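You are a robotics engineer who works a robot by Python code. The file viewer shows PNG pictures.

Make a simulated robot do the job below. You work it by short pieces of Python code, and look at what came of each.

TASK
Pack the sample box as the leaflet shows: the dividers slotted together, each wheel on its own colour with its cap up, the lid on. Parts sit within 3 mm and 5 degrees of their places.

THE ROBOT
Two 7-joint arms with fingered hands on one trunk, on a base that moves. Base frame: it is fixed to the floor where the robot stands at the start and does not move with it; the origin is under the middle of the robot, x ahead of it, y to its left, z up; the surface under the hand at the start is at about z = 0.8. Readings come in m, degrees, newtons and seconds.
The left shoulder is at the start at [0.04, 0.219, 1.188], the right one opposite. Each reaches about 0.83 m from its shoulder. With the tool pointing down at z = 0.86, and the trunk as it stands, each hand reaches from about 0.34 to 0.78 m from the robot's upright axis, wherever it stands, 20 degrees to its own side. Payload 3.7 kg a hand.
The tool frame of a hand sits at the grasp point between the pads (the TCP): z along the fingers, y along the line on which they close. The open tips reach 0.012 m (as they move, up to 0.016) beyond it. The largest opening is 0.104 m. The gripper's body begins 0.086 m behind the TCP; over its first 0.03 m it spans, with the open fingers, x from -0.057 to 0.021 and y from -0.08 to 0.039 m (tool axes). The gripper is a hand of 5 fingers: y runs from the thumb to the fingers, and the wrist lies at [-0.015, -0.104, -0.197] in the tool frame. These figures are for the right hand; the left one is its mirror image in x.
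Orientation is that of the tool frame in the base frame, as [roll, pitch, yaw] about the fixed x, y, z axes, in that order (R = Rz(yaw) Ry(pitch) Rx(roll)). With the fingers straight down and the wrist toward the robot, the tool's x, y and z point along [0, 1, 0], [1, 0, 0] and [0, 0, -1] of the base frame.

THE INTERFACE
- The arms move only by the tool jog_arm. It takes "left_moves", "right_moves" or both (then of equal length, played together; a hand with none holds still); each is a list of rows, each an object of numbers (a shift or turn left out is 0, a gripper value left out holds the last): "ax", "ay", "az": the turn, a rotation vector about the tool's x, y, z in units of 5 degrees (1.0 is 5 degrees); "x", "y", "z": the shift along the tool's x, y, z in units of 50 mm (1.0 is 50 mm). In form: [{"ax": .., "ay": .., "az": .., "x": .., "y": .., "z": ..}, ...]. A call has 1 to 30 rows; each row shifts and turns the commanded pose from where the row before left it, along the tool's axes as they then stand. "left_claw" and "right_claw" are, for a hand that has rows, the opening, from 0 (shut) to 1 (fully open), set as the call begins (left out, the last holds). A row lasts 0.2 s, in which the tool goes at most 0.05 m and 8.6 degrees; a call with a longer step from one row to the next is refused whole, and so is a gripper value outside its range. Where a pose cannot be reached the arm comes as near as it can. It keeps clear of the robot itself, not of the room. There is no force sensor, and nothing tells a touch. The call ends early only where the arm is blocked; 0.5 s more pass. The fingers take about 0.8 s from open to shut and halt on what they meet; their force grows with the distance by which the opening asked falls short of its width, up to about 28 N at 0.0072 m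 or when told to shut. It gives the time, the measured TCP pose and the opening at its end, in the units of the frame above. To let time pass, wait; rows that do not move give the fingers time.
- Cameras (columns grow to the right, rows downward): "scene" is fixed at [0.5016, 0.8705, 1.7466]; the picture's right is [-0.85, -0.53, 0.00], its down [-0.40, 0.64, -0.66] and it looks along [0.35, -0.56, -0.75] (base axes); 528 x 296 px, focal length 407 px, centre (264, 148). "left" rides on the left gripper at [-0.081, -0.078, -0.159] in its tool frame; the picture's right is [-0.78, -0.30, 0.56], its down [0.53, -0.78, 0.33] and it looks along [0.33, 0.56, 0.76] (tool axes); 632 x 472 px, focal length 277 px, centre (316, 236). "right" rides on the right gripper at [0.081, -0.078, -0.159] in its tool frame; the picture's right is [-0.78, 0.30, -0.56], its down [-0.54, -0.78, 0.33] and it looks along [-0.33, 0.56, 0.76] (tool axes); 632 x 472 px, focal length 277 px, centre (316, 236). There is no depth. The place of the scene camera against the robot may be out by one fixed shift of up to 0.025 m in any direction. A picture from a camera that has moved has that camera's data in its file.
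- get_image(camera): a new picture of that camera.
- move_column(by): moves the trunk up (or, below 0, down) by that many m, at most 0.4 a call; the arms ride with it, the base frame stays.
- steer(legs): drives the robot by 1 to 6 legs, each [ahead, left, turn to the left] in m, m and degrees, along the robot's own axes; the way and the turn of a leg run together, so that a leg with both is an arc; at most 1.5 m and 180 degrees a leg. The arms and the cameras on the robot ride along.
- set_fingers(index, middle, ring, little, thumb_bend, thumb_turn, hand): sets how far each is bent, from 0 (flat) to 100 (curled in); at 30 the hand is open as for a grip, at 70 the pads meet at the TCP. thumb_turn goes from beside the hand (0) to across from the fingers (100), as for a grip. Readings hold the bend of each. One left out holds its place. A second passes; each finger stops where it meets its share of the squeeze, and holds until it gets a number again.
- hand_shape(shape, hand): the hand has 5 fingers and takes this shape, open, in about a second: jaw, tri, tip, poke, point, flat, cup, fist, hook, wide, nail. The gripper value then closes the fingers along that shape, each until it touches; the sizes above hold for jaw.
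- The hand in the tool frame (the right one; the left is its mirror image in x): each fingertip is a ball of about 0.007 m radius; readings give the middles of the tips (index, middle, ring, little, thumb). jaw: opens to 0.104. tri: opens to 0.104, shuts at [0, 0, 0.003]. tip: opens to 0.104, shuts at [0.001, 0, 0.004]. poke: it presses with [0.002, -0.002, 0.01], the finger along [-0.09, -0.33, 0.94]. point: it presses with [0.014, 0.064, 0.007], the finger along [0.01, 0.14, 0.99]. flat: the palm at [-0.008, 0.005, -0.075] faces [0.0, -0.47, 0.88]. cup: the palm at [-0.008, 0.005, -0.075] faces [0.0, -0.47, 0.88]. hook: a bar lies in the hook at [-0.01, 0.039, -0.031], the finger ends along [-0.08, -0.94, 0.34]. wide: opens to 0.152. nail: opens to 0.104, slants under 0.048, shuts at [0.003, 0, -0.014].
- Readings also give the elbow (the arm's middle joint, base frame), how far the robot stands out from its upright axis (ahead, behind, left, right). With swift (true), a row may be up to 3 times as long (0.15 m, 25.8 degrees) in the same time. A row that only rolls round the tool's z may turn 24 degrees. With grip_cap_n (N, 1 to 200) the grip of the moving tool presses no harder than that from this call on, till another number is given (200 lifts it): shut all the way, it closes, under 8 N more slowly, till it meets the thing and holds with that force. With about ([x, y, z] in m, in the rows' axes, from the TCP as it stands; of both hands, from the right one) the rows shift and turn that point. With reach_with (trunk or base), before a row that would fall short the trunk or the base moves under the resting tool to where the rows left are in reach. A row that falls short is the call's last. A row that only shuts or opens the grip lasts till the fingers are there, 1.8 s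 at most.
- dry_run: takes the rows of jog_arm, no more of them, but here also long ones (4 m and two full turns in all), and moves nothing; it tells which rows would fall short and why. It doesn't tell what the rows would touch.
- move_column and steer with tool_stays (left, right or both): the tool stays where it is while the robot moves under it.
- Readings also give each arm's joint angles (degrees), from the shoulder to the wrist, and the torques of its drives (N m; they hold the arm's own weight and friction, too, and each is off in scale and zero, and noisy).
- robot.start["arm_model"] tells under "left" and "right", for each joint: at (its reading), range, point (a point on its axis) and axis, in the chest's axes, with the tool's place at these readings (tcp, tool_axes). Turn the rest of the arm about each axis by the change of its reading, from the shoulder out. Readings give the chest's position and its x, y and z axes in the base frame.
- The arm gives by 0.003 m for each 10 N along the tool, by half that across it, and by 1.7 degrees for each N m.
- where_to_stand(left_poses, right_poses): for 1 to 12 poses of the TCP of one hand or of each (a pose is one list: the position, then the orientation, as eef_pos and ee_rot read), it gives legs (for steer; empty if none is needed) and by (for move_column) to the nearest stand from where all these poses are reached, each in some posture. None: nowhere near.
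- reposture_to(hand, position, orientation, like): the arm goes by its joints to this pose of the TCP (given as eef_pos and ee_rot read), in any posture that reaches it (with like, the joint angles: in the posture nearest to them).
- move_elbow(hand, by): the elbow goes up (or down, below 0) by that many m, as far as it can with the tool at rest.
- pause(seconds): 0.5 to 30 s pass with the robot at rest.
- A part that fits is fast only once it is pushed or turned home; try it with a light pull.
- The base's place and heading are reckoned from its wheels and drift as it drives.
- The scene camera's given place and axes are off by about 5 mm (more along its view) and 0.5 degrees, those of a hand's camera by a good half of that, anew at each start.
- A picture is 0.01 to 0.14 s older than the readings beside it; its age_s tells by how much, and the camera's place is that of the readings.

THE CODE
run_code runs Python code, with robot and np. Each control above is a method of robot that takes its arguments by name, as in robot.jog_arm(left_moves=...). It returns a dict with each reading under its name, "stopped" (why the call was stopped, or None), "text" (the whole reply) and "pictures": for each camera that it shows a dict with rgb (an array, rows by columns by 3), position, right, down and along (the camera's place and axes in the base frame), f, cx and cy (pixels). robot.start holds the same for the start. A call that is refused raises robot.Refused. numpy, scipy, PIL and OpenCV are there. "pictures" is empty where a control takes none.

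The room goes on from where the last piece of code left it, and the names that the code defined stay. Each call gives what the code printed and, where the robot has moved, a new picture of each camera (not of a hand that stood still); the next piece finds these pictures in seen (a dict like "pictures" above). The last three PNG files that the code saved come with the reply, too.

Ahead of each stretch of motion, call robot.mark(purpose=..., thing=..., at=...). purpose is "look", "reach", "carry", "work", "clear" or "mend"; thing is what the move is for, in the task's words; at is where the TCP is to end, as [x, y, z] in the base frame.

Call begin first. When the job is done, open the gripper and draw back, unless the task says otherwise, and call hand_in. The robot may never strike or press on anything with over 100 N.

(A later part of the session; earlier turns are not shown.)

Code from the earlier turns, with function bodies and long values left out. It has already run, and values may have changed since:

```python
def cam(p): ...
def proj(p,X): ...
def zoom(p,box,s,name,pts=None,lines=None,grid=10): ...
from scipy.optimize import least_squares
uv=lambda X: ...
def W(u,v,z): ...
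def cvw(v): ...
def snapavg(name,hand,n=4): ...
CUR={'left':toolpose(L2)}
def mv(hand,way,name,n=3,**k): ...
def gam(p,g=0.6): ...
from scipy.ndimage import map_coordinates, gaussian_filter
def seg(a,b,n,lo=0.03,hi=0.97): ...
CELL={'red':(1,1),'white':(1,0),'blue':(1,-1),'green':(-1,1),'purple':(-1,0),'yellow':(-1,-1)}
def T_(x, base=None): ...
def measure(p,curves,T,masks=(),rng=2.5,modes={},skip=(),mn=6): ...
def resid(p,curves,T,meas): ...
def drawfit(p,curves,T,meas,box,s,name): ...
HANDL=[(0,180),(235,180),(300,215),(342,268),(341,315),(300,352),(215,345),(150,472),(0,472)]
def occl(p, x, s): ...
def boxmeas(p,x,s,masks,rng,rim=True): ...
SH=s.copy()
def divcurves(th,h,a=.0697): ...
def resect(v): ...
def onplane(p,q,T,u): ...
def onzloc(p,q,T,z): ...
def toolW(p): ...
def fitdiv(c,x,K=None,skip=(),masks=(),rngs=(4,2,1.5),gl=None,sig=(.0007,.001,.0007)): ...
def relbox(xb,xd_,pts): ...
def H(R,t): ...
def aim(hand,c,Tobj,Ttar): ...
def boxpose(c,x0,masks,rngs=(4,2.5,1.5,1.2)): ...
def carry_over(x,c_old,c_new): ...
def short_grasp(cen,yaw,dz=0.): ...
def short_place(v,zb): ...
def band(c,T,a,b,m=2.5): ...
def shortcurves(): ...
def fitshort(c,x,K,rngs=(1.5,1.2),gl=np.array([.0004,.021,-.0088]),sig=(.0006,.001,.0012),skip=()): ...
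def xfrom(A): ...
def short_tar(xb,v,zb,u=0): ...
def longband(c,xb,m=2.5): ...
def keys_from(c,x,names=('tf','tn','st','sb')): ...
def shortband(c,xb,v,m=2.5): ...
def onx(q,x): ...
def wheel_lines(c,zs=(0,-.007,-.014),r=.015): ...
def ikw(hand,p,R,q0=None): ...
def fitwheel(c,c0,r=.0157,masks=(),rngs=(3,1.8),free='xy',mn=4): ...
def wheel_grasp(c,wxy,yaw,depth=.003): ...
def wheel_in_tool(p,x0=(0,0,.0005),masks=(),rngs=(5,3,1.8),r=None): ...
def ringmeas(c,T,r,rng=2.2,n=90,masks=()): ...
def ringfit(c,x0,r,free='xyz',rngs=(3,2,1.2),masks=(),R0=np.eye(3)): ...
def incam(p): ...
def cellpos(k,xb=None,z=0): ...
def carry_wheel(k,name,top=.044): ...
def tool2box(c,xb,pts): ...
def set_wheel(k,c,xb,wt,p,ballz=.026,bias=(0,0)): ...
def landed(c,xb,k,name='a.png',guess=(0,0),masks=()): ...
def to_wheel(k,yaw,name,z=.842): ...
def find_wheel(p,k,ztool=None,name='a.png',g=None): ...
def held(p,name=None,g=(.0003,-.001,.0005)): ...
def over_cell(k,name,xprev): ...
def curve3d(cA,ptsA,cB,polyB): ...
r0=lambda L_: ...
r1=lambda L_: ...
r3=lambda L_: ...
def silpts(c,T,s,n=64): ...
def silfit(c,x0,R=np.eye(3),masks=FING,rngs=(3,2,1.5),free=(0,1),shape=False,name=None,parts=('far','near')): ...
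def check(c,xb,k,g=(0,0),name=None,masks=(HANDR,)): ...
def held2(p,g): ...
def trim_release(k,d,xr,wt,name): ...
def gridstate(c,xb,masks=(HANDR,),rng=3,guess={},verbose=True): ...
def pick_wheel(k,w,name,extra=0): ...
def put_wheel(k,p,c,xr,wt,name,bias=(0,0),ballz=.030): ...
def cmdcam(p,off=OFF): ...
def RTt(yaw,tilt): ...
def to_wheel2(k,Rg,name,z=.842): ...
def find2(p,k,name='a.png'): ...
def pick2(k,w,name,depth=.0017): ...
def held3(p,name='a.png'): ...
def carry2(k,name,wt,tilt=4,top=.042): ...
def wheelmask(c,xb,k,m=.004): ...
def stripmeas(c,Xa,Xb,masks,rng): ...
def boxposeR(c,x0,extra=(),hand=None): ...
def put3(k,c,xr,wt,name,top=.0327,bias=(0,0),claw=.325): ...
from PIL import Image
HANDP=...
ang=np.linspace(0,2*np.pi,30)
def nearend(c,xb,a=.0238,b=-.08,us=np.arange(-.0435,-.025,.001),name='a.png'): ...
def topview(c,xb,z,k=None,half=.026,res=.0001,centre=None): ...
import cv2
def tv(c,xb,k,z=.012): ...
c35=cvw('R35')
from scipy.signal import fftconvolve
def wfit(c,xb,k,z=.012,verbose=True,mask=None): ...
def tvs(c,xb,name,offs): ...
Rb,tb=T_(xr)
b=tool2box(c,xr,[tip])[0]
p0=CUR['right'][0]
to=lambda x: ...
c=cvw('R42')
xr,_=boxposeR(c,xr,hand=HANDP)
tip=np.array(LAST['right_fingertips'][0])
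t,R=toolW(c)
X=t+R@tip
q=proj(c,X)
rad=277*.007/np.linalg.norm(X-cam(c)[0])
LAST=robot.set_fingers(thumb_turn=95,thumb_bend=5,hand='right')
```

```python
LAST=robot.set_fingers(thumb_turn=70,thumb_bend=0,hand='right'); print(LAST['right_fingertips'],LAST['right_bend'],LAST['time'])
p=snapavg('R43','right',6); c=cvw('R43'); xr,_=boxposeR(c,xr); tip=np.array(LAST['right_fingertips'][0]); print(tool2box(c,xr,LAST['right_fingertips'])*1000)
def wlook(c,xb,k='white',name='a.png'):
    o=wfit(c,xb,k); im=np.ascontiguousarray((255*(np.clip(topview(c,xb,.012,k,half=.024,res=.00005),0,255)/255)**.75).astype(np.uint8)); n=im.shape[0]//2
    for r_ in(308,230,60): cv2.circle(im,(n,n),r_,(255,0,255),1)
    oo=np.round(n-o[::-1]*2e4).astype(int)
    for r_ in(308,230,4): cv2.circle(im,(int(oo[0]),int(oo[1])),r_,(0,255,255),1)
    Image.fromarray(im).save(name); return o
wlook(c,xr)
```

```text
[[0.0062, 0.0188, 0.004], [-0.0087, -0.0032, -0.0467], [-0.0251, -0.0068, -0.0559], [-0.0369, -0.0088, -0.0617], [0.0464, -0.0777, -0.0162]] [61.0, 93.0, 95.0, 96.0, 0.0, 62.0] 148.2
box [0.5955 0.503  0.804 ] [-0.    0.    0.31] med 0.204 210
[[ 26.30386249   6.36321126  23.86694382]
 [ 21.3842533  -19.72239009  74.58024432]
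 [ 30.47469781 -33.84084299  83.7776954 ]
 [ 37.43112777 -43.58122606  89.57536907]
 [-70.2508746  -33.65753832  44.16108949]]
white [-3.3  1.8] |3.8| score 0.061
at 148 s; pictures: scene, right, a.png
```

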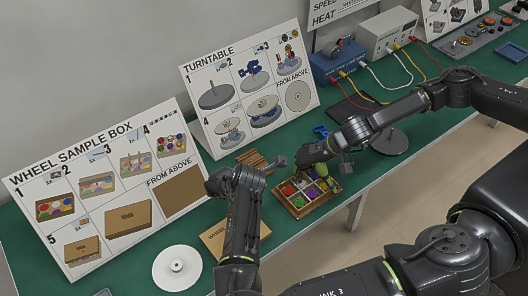

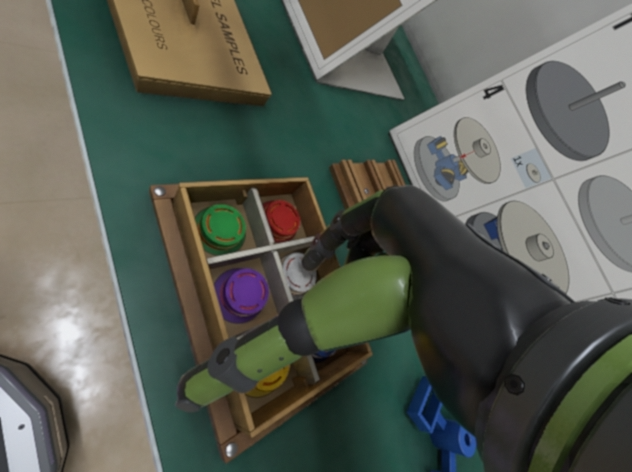

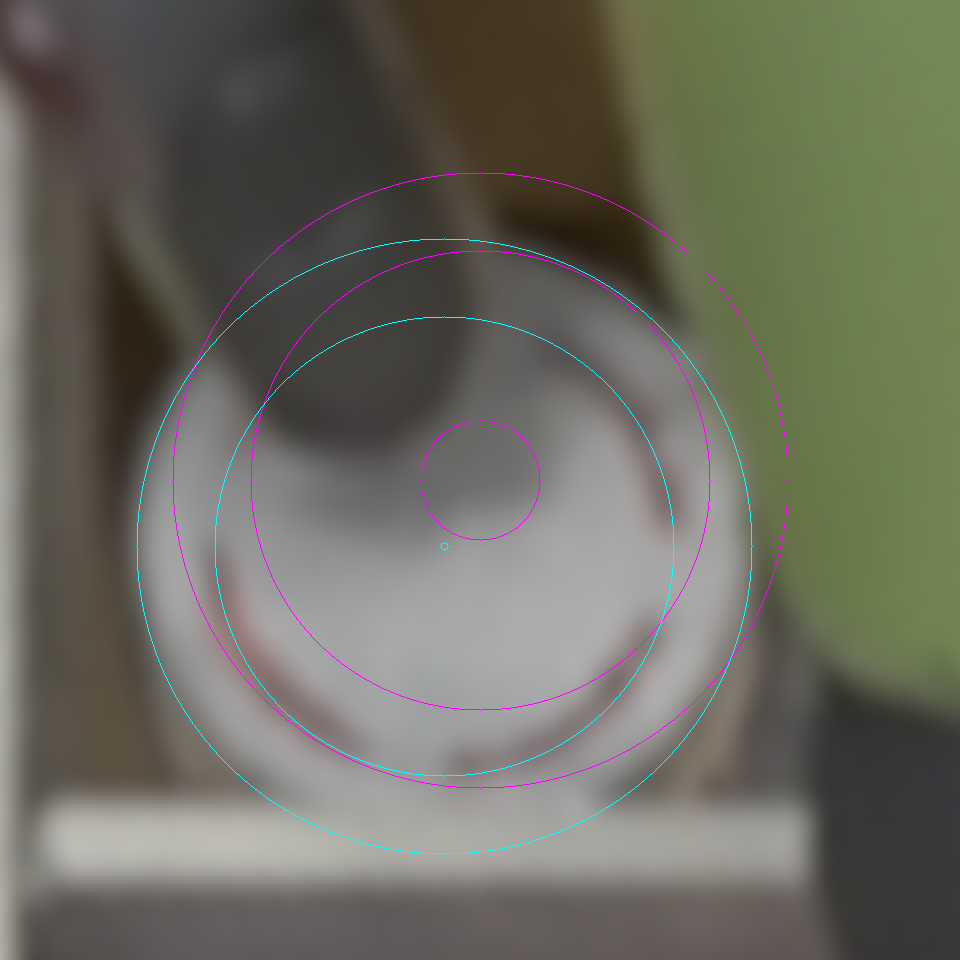

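```python
Rb,tb=T_(xr); b=tool2box(c,xr,[tip])[0]; p0=CUR['right'][0]; to=lambda x:p0+Rb@(np.array(x)-b)
robot.mark(purpose='mend',thing='white wheel',at=to([.0238,.0002,.0182]).tolist())
p=mv('right',[(to([.0211,.0019,.0215]),None,.004),(to([.0211,.0019,.0182]),None,.0015),(to([.0238,.0002,.0182]),None,.001)],'R44',n=6,vmax=.004,blend=.0005)
c=cvw('R44'); xr,_=boxposeR(c,xr); tip=np.array(LAST['right_fingertips'][0]); print(tool2box(c,xr,LAST['right_fingertips'])*1000)
wlook(c,xr)
```

```text
right t 150.5 uvz [0.6123 0.4854 0.829 ] yaw 45.4 zaxis [-0.0013  0.0037 -1.    ] gap 0.0912 stopped None chest [0.2728, 0.3158, 1.1859]
  tips [[0.0062, 0.0188, 0.004], [-0.0087, -0.0032, -0.0467], [-0.0251, -0.0068, -0.0559], [-0.0369, -0.0088, -0.0617], [0.0464, -0.0777, -0.0162]] bend [61.0, 93.0, 95.0, 96.0, 0.0, 62.0]
  q [70.3, 13.9, -94.9, 90.2, -135.0, 51.5, -135.0] tau [14.67, -2.04, 6.51, 1.18, -0.25, -0.18, 0.0]
  cmd [0.6124 0.4871 0.8263] cam-cmd [-1.2 -2.2  2. ] read-cmd [-0.1 -1.7  2.7] rot cam-cmd [0.05 0.06 0.18]
box [0.5955 0.5027 0.8043] [-0.   0.   0.4] med 0.192 203
[[ 24.5339449   -0.25070041  19.98172011]
 [ 19.60017593 -26.39313874  70.66436844]
 [ 28.68037014 -40.53005372  79.84356819]
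 [ 35.62965063 -50.28307639  85.628553  ]
 [-72.05062346 -40.21680999  40.24156311]]
white [ 0.6 -2.8] |2.9| score 0.033
at 151 s; pictures: scene, right, a.png
```

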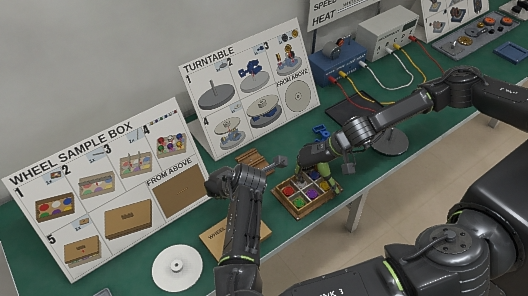

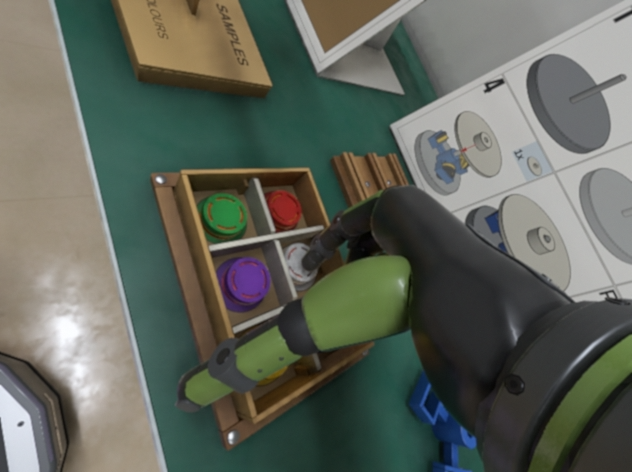

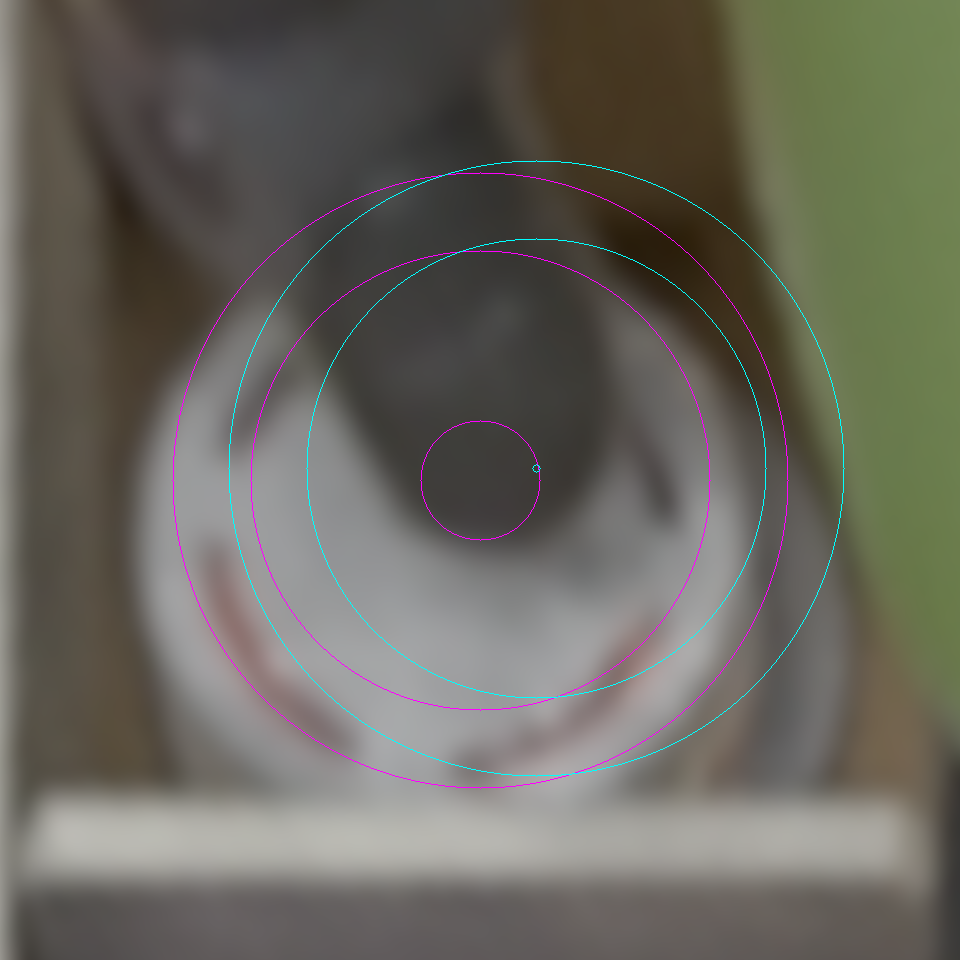

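```python
Rb,tb=T_(xr); tip2=np.array([.006,.075,-.003]); b=tool2box(c,xr,[tip2])[0]; p0=CUR['right'][0]+[0,0,.0018]; to=lambda x:p0+Rb@(np.array(x)-b)
e=to([.0211,.0019,.045])
robot.mark(purpose='mend',thing='white wheel',at=to([.0241,0,.018]).tolist())
mv('right',[(p0+[0,0,.019],None,.008),(e,None)],None,vmax=.025,blend=.005)
LAST=robot.set_fingers(index=20,hand='right'); print(LAST['right_fingertips'],LAST['right_bend'],LAST['time'])
p=snapavg('R45','right',5); c=cvw('R45'); print(tool2box(c,xr,LAST['right_fingertips'])*1000)
```

```text
right t 152.3 uvz [0.5694 0.4485 0.8456] yaw 45.4 zaxis [-0.      0.0025 -1.    ] gap 0.0911 stopped None chest [0.2731, 0.3156, 1.1859]
  tips [[0.0062, 0.0188, 0.004], [-0.0087, -0.0032, -0.0467], [-0.0251, -0.0068, -0.0559], [-0.0369, -0.0088, -0.0617], [0.0464, -0.0777, -0.0162]] bend [62.0, 93.0, 95.0, 96.0, 0.0, 62.0]
  q [70.8, 22.3, -95.1, 105.8, -139.0, 56.8, -128.9] tau [15.03, -1.52, 7.45, 1.95, -0.34, -0.32, -0.01]
[[0.0073, 0.0599, 0.0006], [-0.0087, -0.0032, -0.0467], [-0.0251, -0.0068, -0.0559], [-0.0369, -0.0088, -0.0617], [0.0464, -0.0777, -0.0162]] [31.0, 93.0, 95.0, 96.0, 3.0, 70.0] 153.5
[[   8.98886802   -7.2000918    40.47153864]
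 [ -24.31343172  -63.07339453   87.84274165]
 [ -15.26303547  -77.20904329   97.05326615]
 [  -8.33401759  -86.9634177   102.86023534]
 [-115.97190161  -76.79304918   57.39596884]]
at 153 s; pictures: scene, right
```

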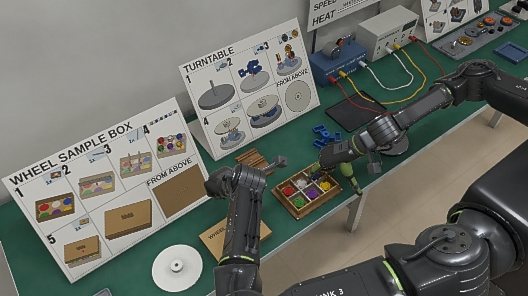

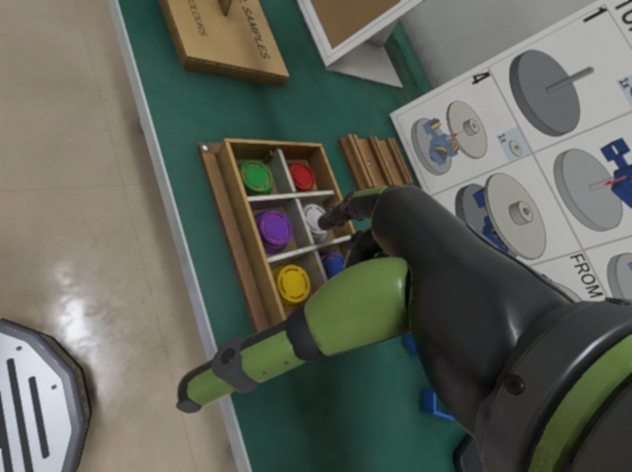

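```python
p0=CUR['right'][0]
p=mv('right',[(p0+[0,0,-.011],None)],'R46',n=6,vmax=.003,extra=1)
c=cvw('R46'); xr,_=boxposeR(c,xr); tip=np.array(LAST['right_fingertips'][0]); print(tool2box(c,xr,LAST['right_fingertips'])*1000)
wfit(c,xr,'white')
t,R=toolW(c); X=t+R@tip; q=proj(c,X); rad=277*.007/np.linalg.norm(X-cam(c)[0])
zoom(gam(c,.8),(280,160,400,270),8,'a.png',pts=np.c_[q[0]+rad*np.cos(ang),q[1]+rad*np.sin(ang)])
```

```text
right t 155.0 uvz [0.5677 0.4482 0.8355] yaw 45.4 zaxis [-0.0025  0.0025 -1.    ] gap 0.1398 stopped None chest [0.2731, 0.3156, 1.1859]
  tips [[0.0073, 0.071, -0.0032], [-0.0087, -0.0032, -0.0467], [-0.0251, -0.0068, -0.0559], [-0.0369, -0.0088, -0.0617], [0.0464, -0.0777, -0.0162]] bend [21.0, 93.0, 95.0, 96.0, 3.0, 70.0]
  q [69.7, 22.1, -95.7, 104.7, -140.1, 55.8, -128.9] tau [14.88, -1.59, 7.47, 1.8, -0.37, -0.41, -0.03]
  cmd [0.5694 0.4493 0.8351] cam-cmd [-2.1 -2.  -0.6] read-cmd [-1.8 -1.   0.4] rot cam-cmd [ 0.   -0.03  0.07]
box [0.5949 0.5025 0.8033] [0.   0.   0.27] med 0.293 162
[[  17.06382489    0.35985438   34.51974413]
 [ -24.00128279  -63.49650662   77.99286333]
 [ -14.93048045  -77.62338273   87.19677098]
 [  -7.98685117  -87.36968534   92.99983895]
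 [-115.60151276  -77.37314927   47.44214061]]
white [-2.6  2.1] |3.3| score 0.090
at 155 s; pictures: scene, right, a.png
```

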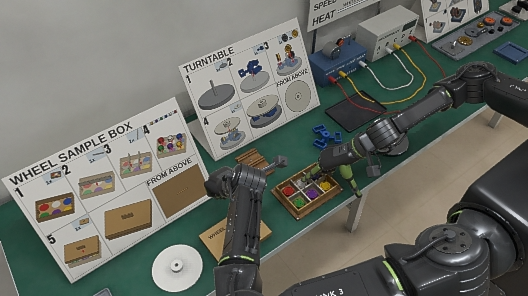

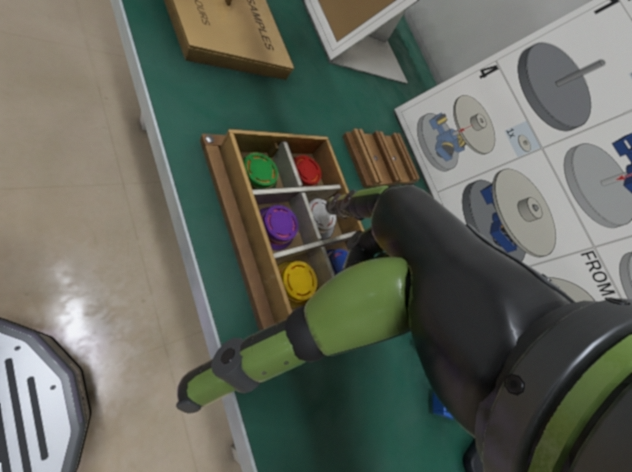

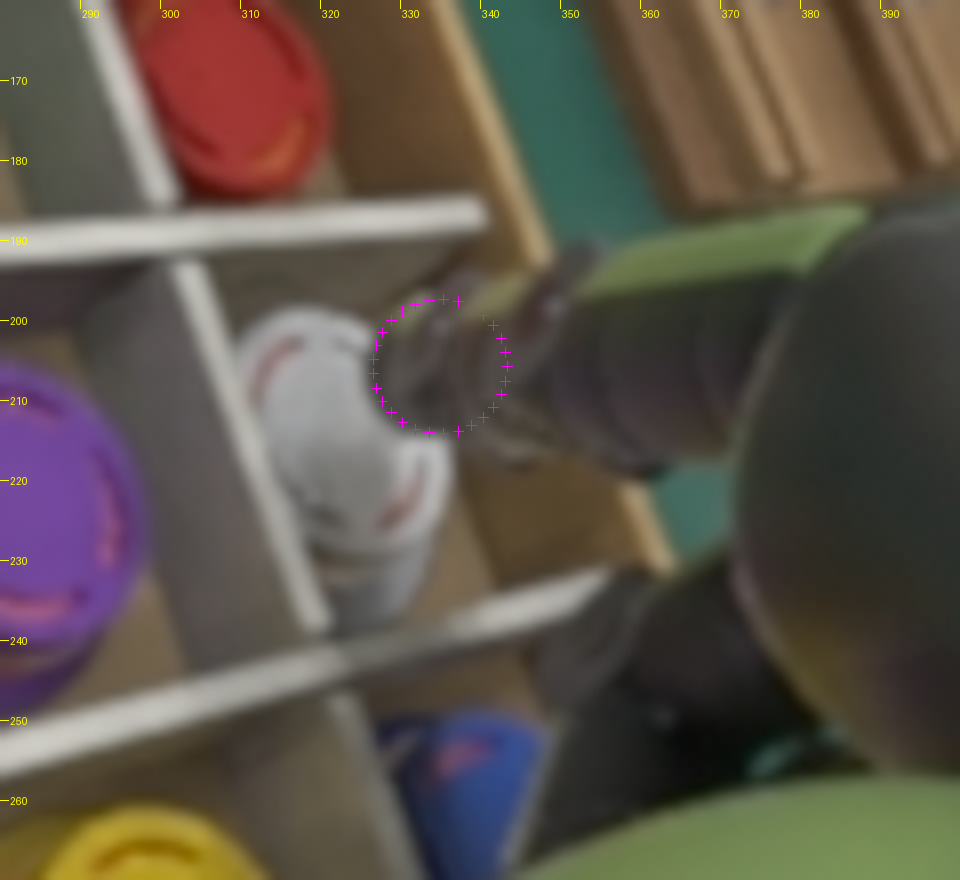

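```python
Rb,tb=T_(xr); b=tool2box(c,xr,[tip])[0]; p0=CUR['right'][0]; to=lambda x:p0+Rb@(np.array(x)-b)
p=mv('right',[(to([.0203,.0021,.024]),None,.005),(to([.0203,.0021,.0186]),None,.002),(to([.0233,.0002,.0186]),None,.001)],'R47',n=6,vmax=.005,blend=.0005)
c=cvw('R47'); xr,_=boxposeR(c,xr); tip=np.array(LAST['right_fingertips'][0]); print(tool2box(c,xr,LAST['right_fingertips'])*1000)
wlook(c,xr)
```

```text
right t 157.7 uvz [0.5738 0.4488 0.82  ] yaw 45.4 zaxis [-0.0012  0.0012 -1.    ] gap 0.1414 stopped None chest [0.2731, 0.3157, 1.1859]
  tips [[0.0084, 0.0735, -0.0041], [-0.0087, -0.0032, -0.0467], [-0.0251, -0.0068, -0.0559], [-0.0369, -0.0088, -0.0617], [0.0464, -0.0777, -0.0162]] bend [20.0, 93.0, 95.0, 96.0, 3.0, 70.0]
  q [68.4, 21.7, -96.4, 102.1, -140.9, 53.6, -129.7] tau [15.51, -1.63, 7.46, 1.78, -0.35, -0.48, -0.04]
  cmd [0.5757 0.4491 0.8192] cam-cmd [-1.5 -1.6 -0.4] read-cmd [-1.9 -0.3  0.8] rot cam-cmd [-0.01  0.01  0.22]
box [0.5954 0.503  0.8031] [-0.   0.   0.4] med 0.286 162
[[  24.2464041     2.68705402   19.73422106]
 [ -17.74243287  -63.72402354   62.35541705]
 [  -8.65849518  -77.84448003   71.55622051]
 [  -1.70621314  -87.58619338   77.3566339 ]
 [-109.35935073  -77.64916417   31.87688655]]
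white [-4.5 -0.1] |4.5| score 0.032
at 158 s; pictures: scene, right, a.png
```

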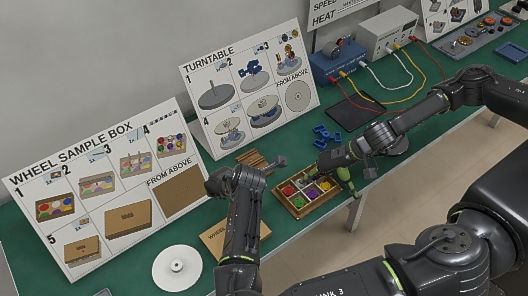

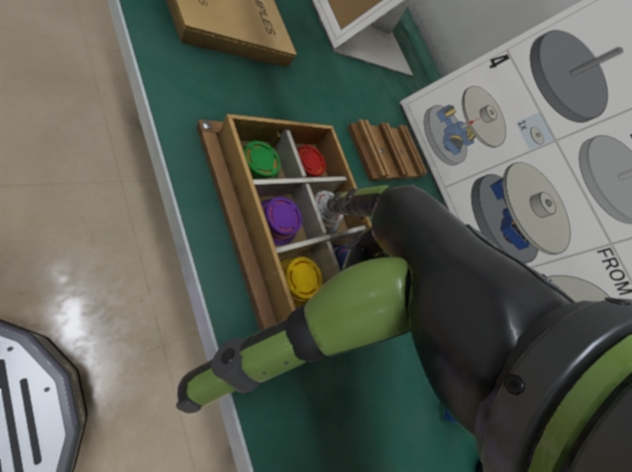

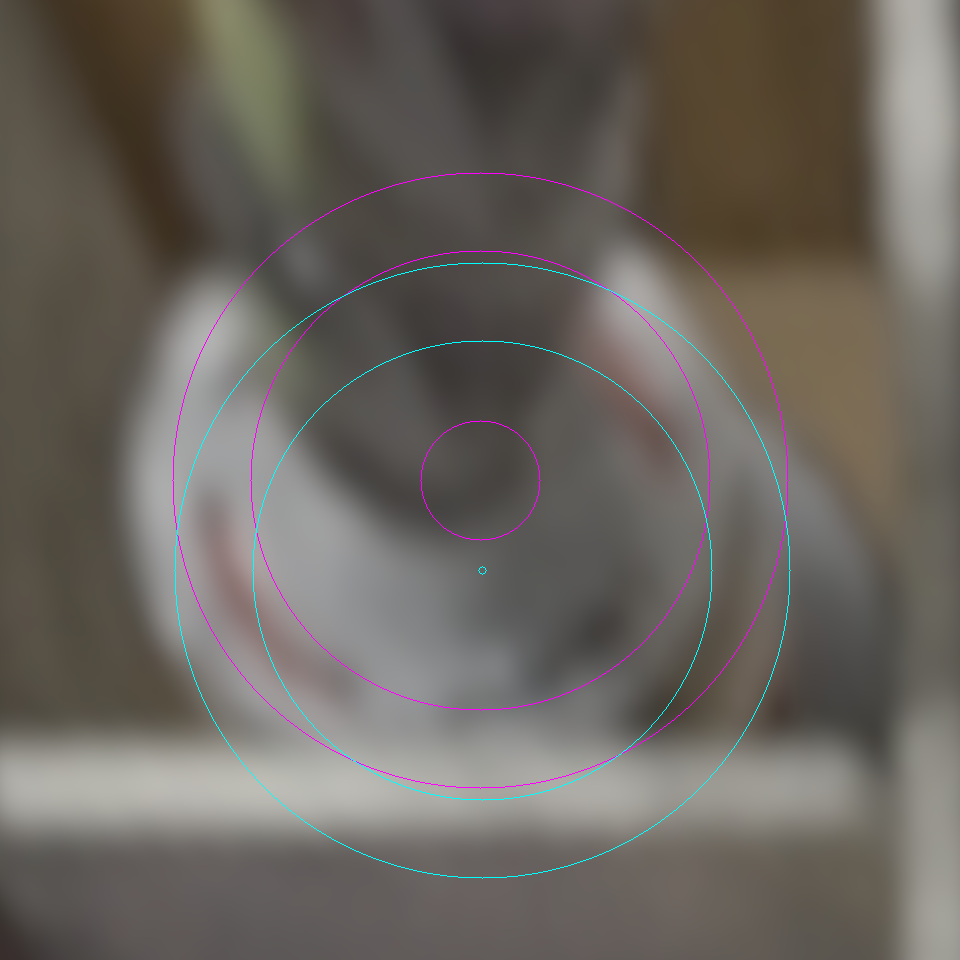

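```python
def wred(c,xb,k='white',z=.012):
    im=topview(c,xb,z,k,half=.02,res=.0001); n=im.shape[0]//2
    d=np.clip((im[...,0]-im[...,1])/(im.sum(-1)+30)*3-.02,0,.15)*(im[...,2]>im[...,1]-6)
    y2,x2=np.mgrid[-145:146,-145:146]; r2=np.hypot(y2,x2); ring=lambda r:(lambda a:a/a.sum())(np.exp(-.5*((r2-r)/4)**2))
    s=fftconvolve(d,ring(115)-.5*ring(96)-.5*ring(134),mode='same'); w=45; ss=s[n-w:n+w+1,n-w:n+w+1]; a,b=np.unravel_index(ss.argmax(),ss.shape); off=-np.array([a-w,b-w])*.1
    print(k,np.round(off,1),'score %.4f'%ss.max()); return off/1000
ims=[]
for n in('R39','R43','R46','R47'):
    cc=cvw(n); xx,_=boxposeR(cc,xr); o=wred(cc,xx)
    im=np.ascontiguousarray((255*(np.clip(topview(cc,xx,.012,'white',half=.024),0,255)/255)**.75).astype(np.uint8)); m=240; oo=np.round(m-o[::-1]*1e4).astype(int)
    for r_ in(154,115,3): cv2.circle(im,(int(oo[0]),int(oo[1])),r_,(0,255,255),1)
    cv2.circle(im,(m,m),30,(255,0,255),1); ims.append(im)
    if n=='R47':
        for k in('red','green','purple','yellow'): wfit(cc,xx,k)
Image.fromarray(np.vstack([np.hstack(ims[:2]),np.hstack(ims[2:])])).save('a.png')
```

```text
box [0.5957 0.502  0.8048] [-0.   -0.    0.29] med 0.282 282
white [-3.   1.8] score 0.0665
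box [0.5955 0.503  0.804 ] [-0.    0.    0.31] med 0.204 210
white [-3.   1.9] score 0.0415
box [0.5949 0.5025 0.8033] [0.   0.   0.27] med 0.293 162
white [-2.8  1.9] score 0.0296
box [0.5954 0.503  0.8031] [-0.   0.   0.4] med 0.286 162
white [-0.4  2.2] score 0.0286
red [-1.3 -1.6] |2.1| score 0.099
green [-0.6 -0.4] |0.7| score 0.108
purple [1.1 0.1] |1.1| score 0.173
yellow [0.5 0.4] |0.6| score 0.214
at 158 s; pictures: a.png
```

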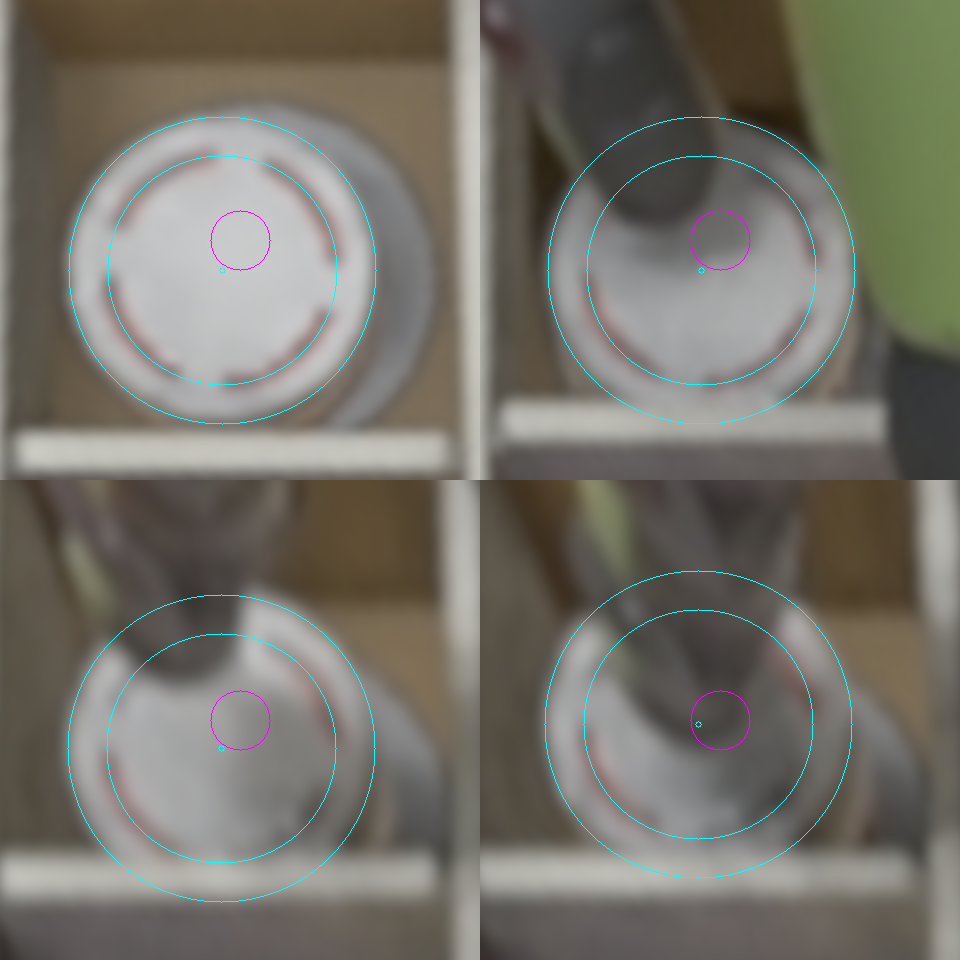

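```python
Rb,tb=T_(xr); p0=CUR['right'][0]; p1=p0+Rb@[0,-.0012,0]
p=mv('right',[(p1,None,.001),(p1+[0,0,.003],None,.0012),(p1+[0,0,.022],None,.008)],'R48',n=6,vmax=.008,blend=.0005)
c=cvw('R48'); xr,_=boxposeR(c,xr); o=wred(c,xr); wlook(c,xr)
```

```text
right t 159.6 uvz [0.5743 0.4471 0.8418] yaw 45.4 zaxis [-0.0025  0.0025 -1.    ] gap 0.1413 stopped None chest [0.2731, 0.3156, 1.1859]
  tips [[0.0084, 0.0735, -0.0041], [-0.0087, -0.0032, -0.0467], [-0.0251, -0.0068, -0.0559], [-0.0369, -0.0088, -0.0617], [0.0464, -0.0777, -0.0162]] bend [20.0, 93.0, 95.0, 96.0, 3.0, 70.0]
  q [70.8, 22.3, -95.4, 104.2, -138.3, 55.5, -130.0] tau [15.5, -0.87, 7.6, 1.94, -0.33, -0.37, -0.04]
  cmd [0.5757 0.4479 0.8412] cam-cmd [-1.3 -1.7  0.7] read-cmd [-1.3 -0.9  0.6] rot cam-cmd [0.04 0.   0.17]
box [0.5951 0.5027 0.804 ] [0.   0.   0.33] med 0.283 177
white [-0.3  1.8] score 0.0263
white [-0.1  2. ] |2.0| score 0.145
at 160 s; pictures: scene, right, a.png
```

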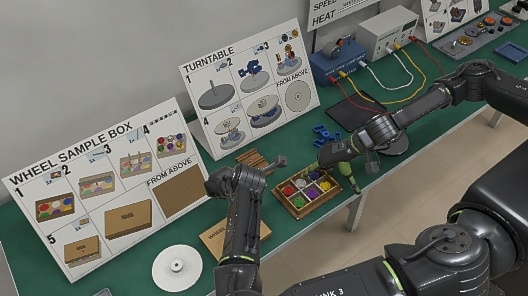

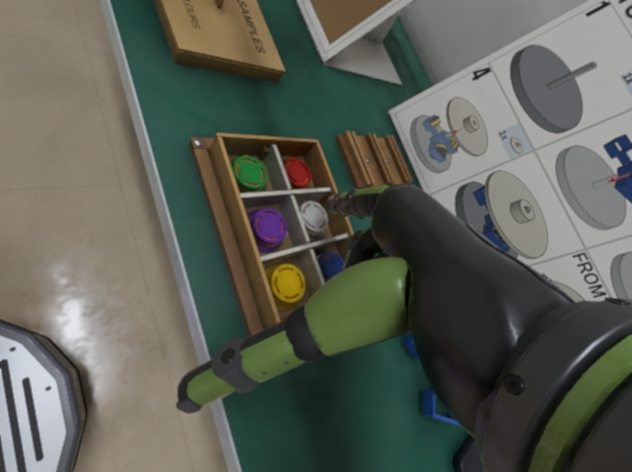

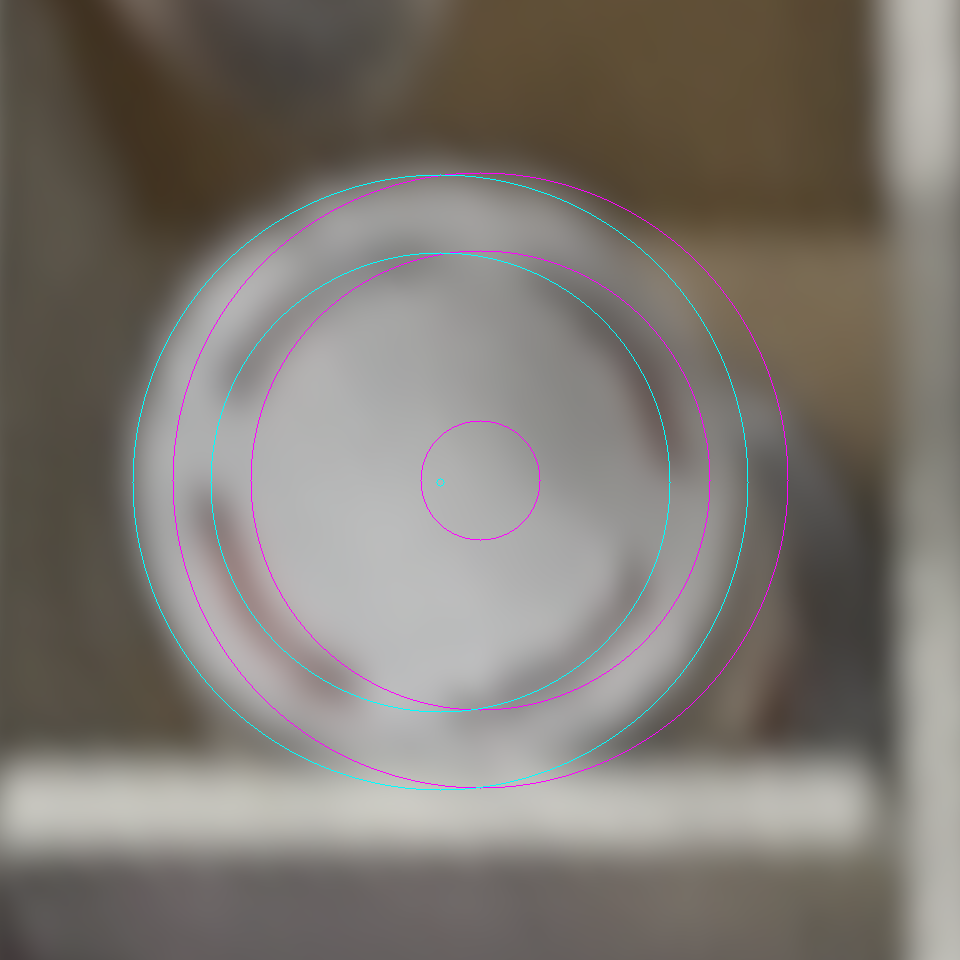

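```python
def rect(c,xb,z,hu=.056,hv=.08,res=.000125):
    R,t=T_(xb); V,U=np.meshgrid(-np.arange(-hv,hv,res),-np.arange(-hu,hu,res)); q=proj(c,np.c_[U.ravel(),V.ravel(),np.full(U.size,z)]@R.T+t)
    im=np.stack([map_coordinates(c['rgb'][...,n].astype(float),[q[:,1]-.5,q[:,0]-.5],order=3).reshape(U.shape) for n in range(3)],-1)
    return np.ascontiguousarray((255*(np.clip(im,0,255)/255)**.75).astype(np.uint8)),lambda u,v:(int(round((hv-v)/res)),int(round((hu-u)/res)))
c39=cvw('R39'); x39,_=boxposeR(c39,xr)
im,px=rect(c39,x39,0)
for k,(i,j) in CELL.items(): cv2.circle(im,px(i*.0241,j*.048),int(.01865/.000125),(0,255,255),1)
Image.fromarray(im).save('a.png')
im,px=rect(c39,x39,SH[6])
for a,b in((SH[3],SH[4]),(SH[3]-SH[5],SH[4]-SH[5])): cv2.rectangle(im,px(b,a),px(-b,-a),(0,255,255),1)
Image.fromarray(im).save('b.png')
```

```text
box [0.5957 0.502  0.8048] [-0.   -0.    0.29] med 0.282 282
at 160 s; pictures: a.png, b.png
```

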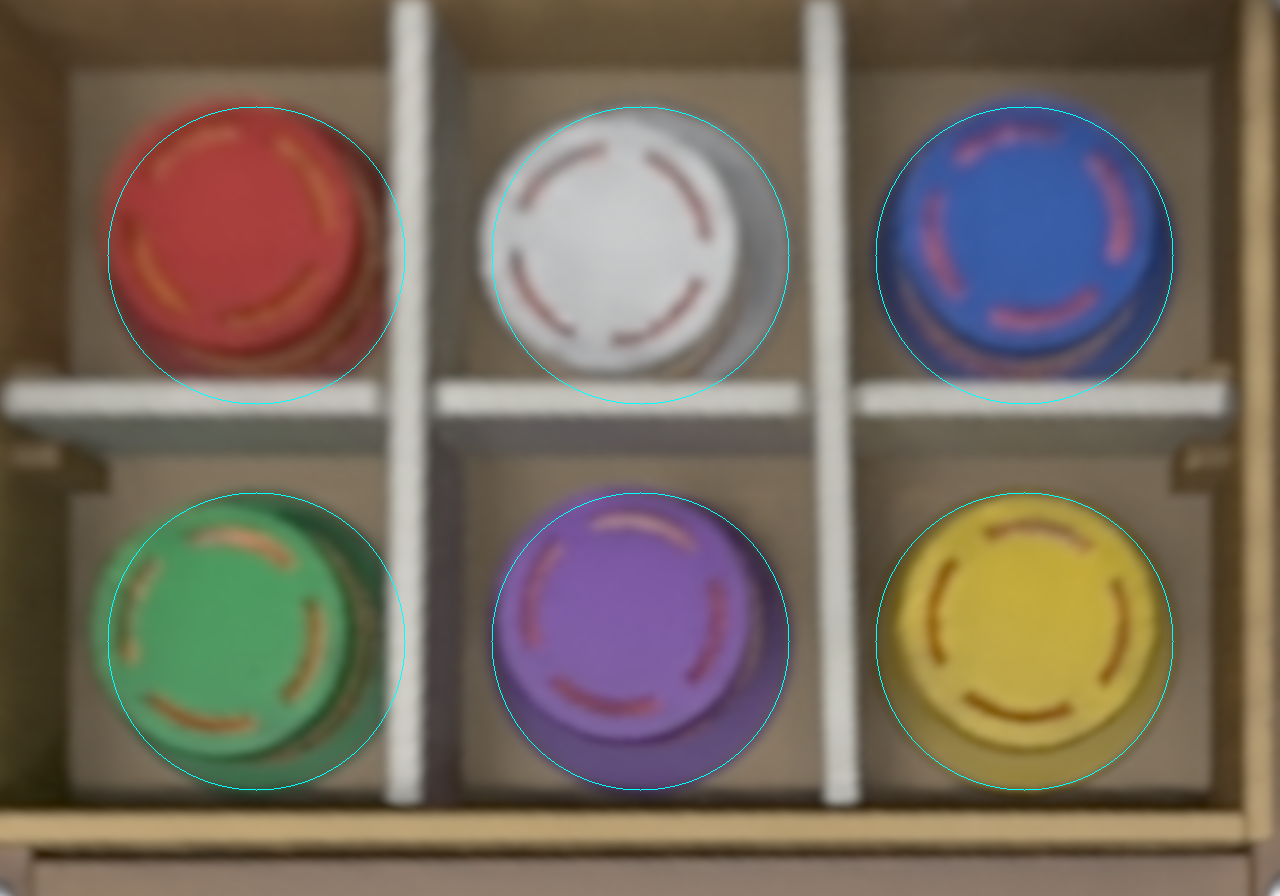

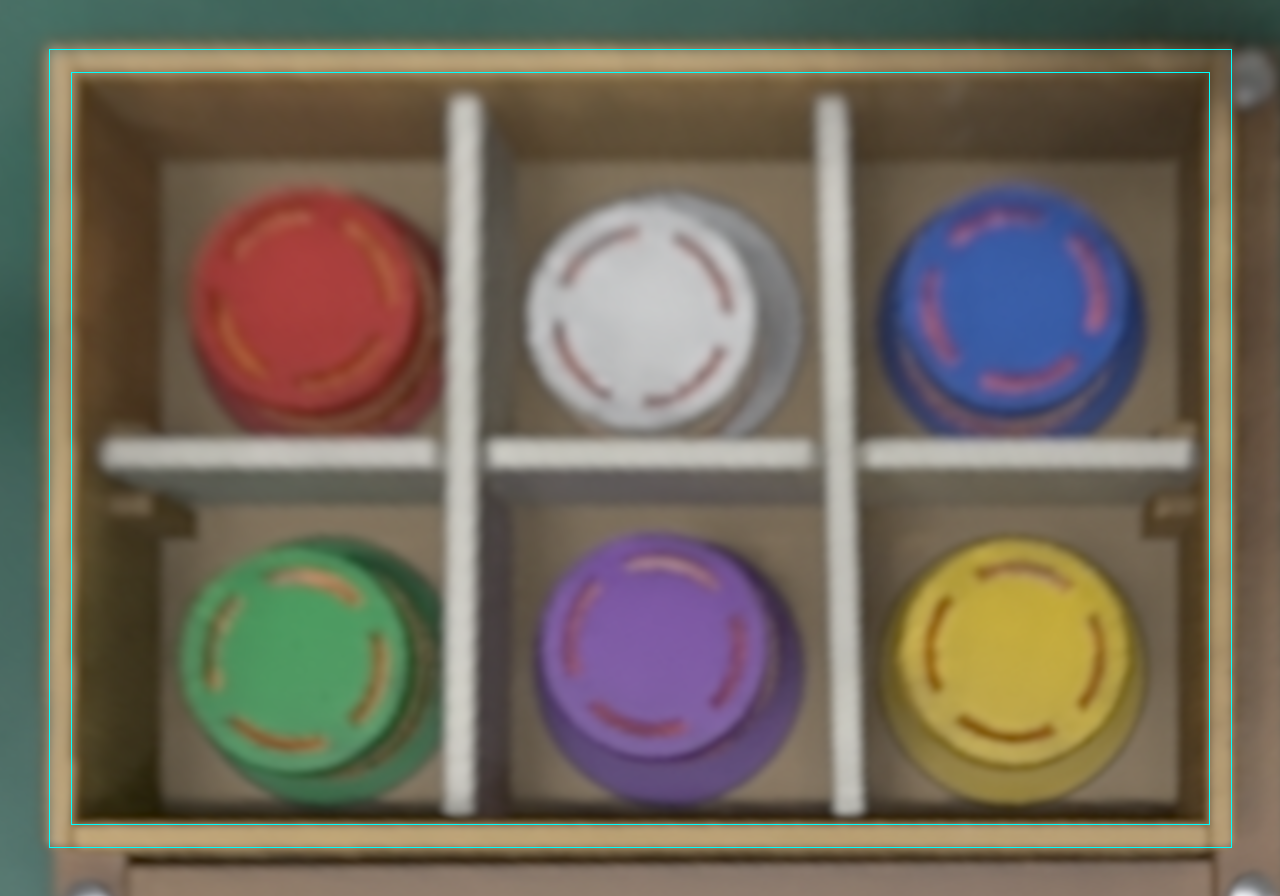

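```python
cl=cvw('L22'); zoom(gam(cl,.9),(330,345,400,395),14,'a.png')
zoom(gam(c35,.9),(150,20,320,195),6,'b.png')
zoom(gam(cvw('R38'),.9),(150,0,330,160),6,'t.png')
```

```text
at 160 s; pictures: a.png, b.png, t.png
```

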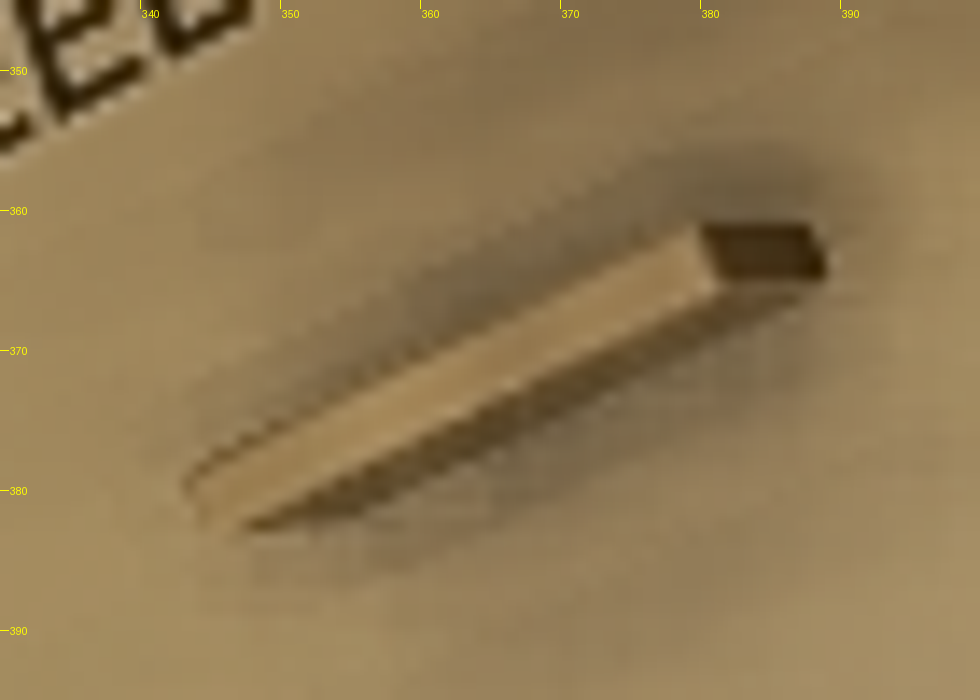

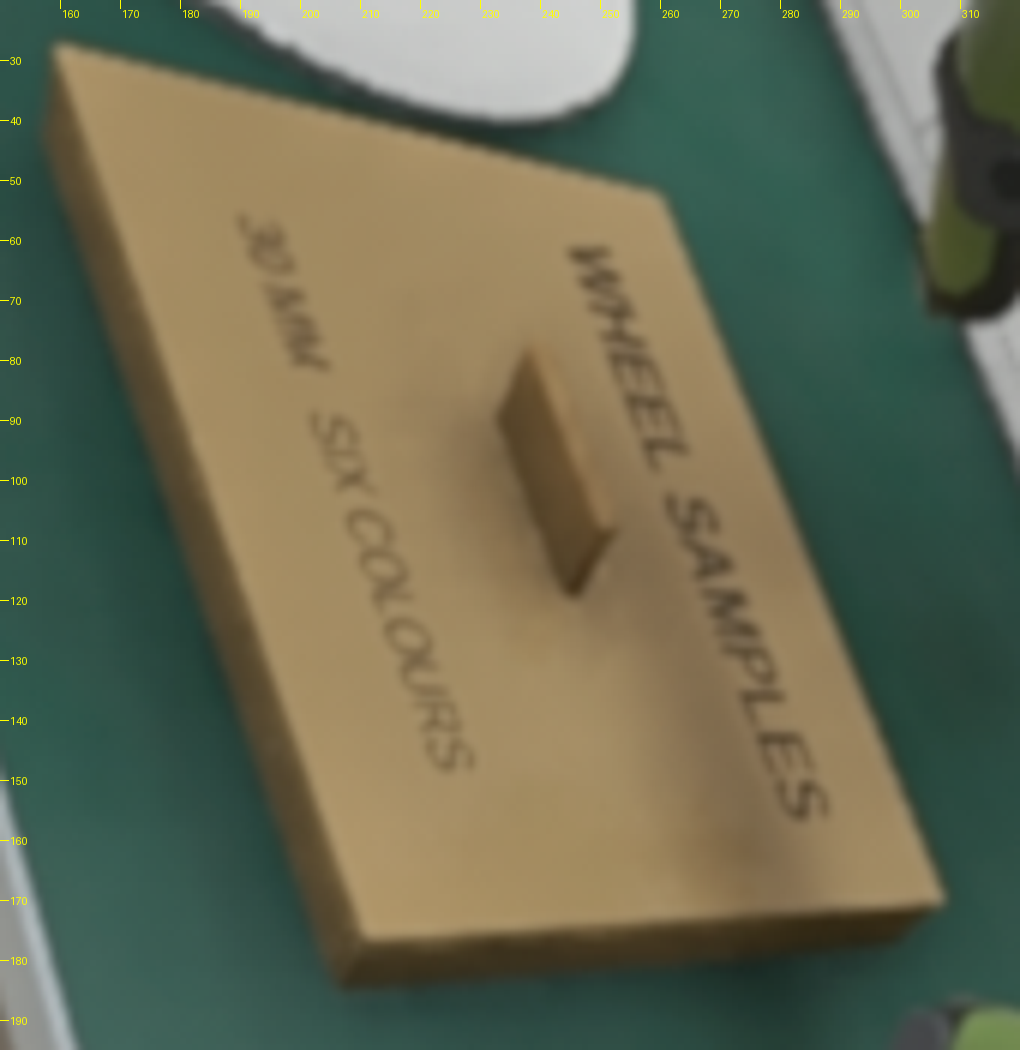

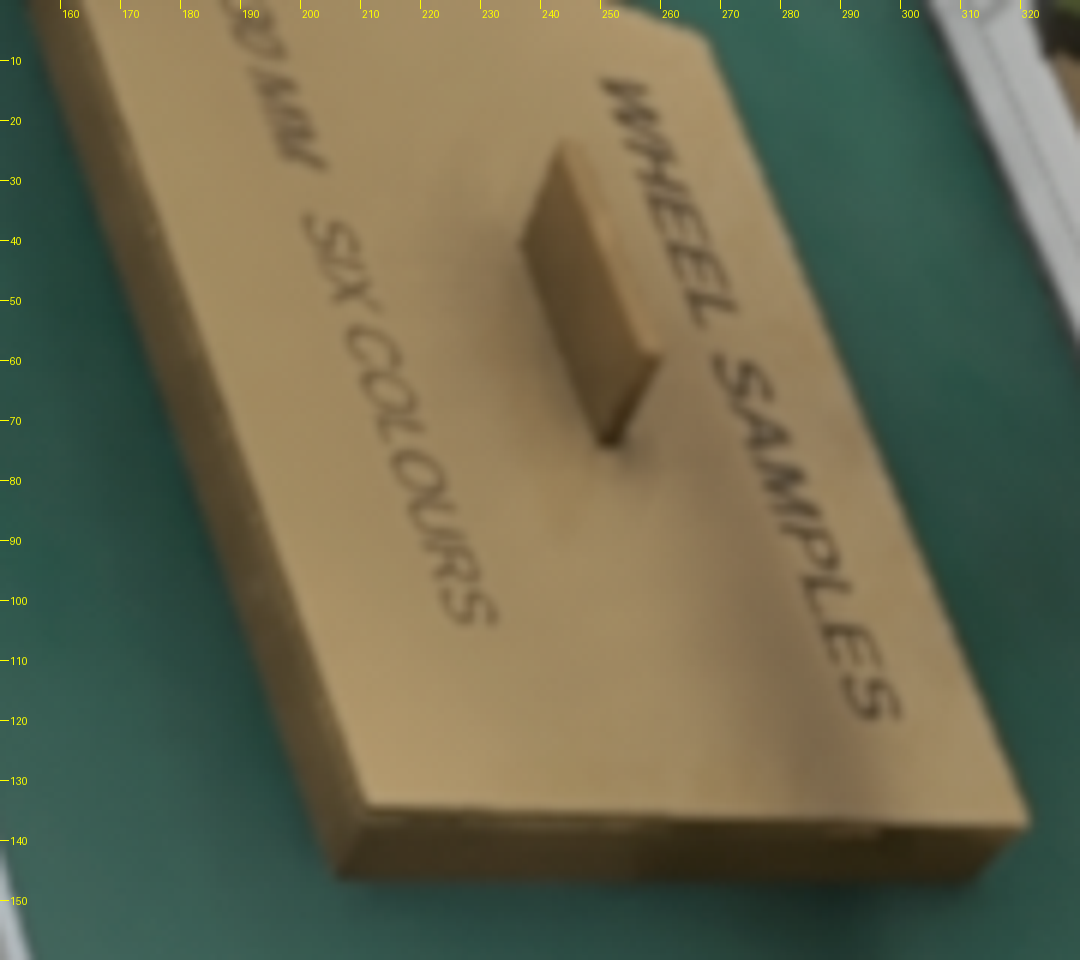

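```python
print(HANDL)
def lidcurves(s,fin=True):
    A,B,Hh,fa,fb,fh=s; C={}
    C['far']=seg([B,A,0],[B,-A,0],40); C['near']=seg([-B,A,0],[-B,-A,0],40); C['left']=seg([B,A,0],[-B,A,0],30); C['right']=seg([B,-A,0],[-B,-A,0],30)
    C['bnear']=seg([-B,A,-Hh],[-B,-A,-Hh],40); C['bright']=seg([B,-A,-Hh],[-B,-A,-Hh],30)
    C['vfr']=seg([B,-A,0],[B,-A,-Hh],5,.25,.75); C['vnl']=seg([-B,A,0],[-B,A,-Hh],5,.25,.75)
    if fin:
        C['ftn']=seg([-fb,fa,fh],[-fb,-fa,fh],10,.15,.85); C['fbn']=seg([-fb,fa,0],[-fb,-fa,0],10,.15,.85); C['fvl']=seg([-fb,fa,0],[-fb,fa,fh],4,.25,.75); C['fvr']=seg([fb,-fa,0],[fb,-fa,fh],4,.25,.75)
    return C
views=['R35','R38','R39','R44','R46','R37']; CS={}; XB={}
for n in views: CS[n]=cvw(n); XB[n],_=boxposeR(CS[n],xr,hand=HANDP if n=='R35' else None)
# lid pose in each view = lid pose in world + that view's box offset
xm=np.mean([XB[n] for n in views],0)
def Tl(z,n): 
    x=np.r_[z[:3]+(XB[n][:3]-xm[:3]),0,0,z[3]]; return T_(x)
z=np.r_[W(.6448,.7225,.8175),.01,.078,.054,.016,.015,.002,.014]
for rng in(6,4,2.5,1.5):
    ME={n:measure(CS[n],lidcurves(z[4:]),Tl(z,n),(),rng) for n in views}
    o=least_squares(lambda y:np.r_[np.concatenate([resid(CS[n],lidcurves(y[4:]),Tl(y,n),ME[n]) for n in views]),(y[8]-.002)/.0003],z,loss='cauchy',f_scale=.4,x_scale=.001); z=o.x
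    print(uv(z[:3]),np.degrees(z[3]).round(2),np.round(z[4:]*1000,2),np.median(np.abs(o.fun)).round(3),len(o.fun))
print(uv(xm[:3]))
drawfit(gam(CS['R35'],.9),lidcurves(z[4:]),Tl(z,'R35'),ME['R35'],(150,20,320,195),6,'a.png')
```

```text
[(0, 180), (235, 180), (300, 215), (342, 268), (341, 315), (300, 352), (215, 345), (150, 472), (0, 472)]
box [0.5945 0.5012 0.8038] [0.   0.   0.61] med 0.268 214
box [0.595  0.5024 0.805 ] [0.   0.   0.21] med 0.233 166
box [0.5957 0.502  0.8048] [-0.   -0.    0.29] med 0.282 282
box [0.5955 0.5027 0.8043] [-0.   0.   0.4] med 0.191 203
box [0.5949 0.5025 0.8033] [0.   0.   0.27] med 0.293 162
box [0.5954 0.5023 0.8032] [0.   0.   0.35] med 0.219 166
[0.6425 0.724  0.8175] 0.7 [77.95 51.47  3.01 21.31 -3.83  1.11] 0.733 243
[0.4457 0.722  0.8176] 2.44 [ 7.7660e+01 -1.4567e+02 -4.0000e-02  1.5780e+01 -2.0071e+02 -9.0000e-02] 0.293 299
[0.6474 0.7475 0.8175] 1.77 [ 9.753e+01  5.730e+01 -8.000e-02 -1.160e+00  2.000e+00 -5.000e-02] 0.177 273
[0.6474 0.7467 0.8176] 2.39 [ 9.667e+01  5.711e+01 -1.300e-01 -8.700e-01  2.010e+00 -7.000e-02] 0.151 231
[0.5951 0.5022 0.8041]
at 160 s; pictures: a.png
```

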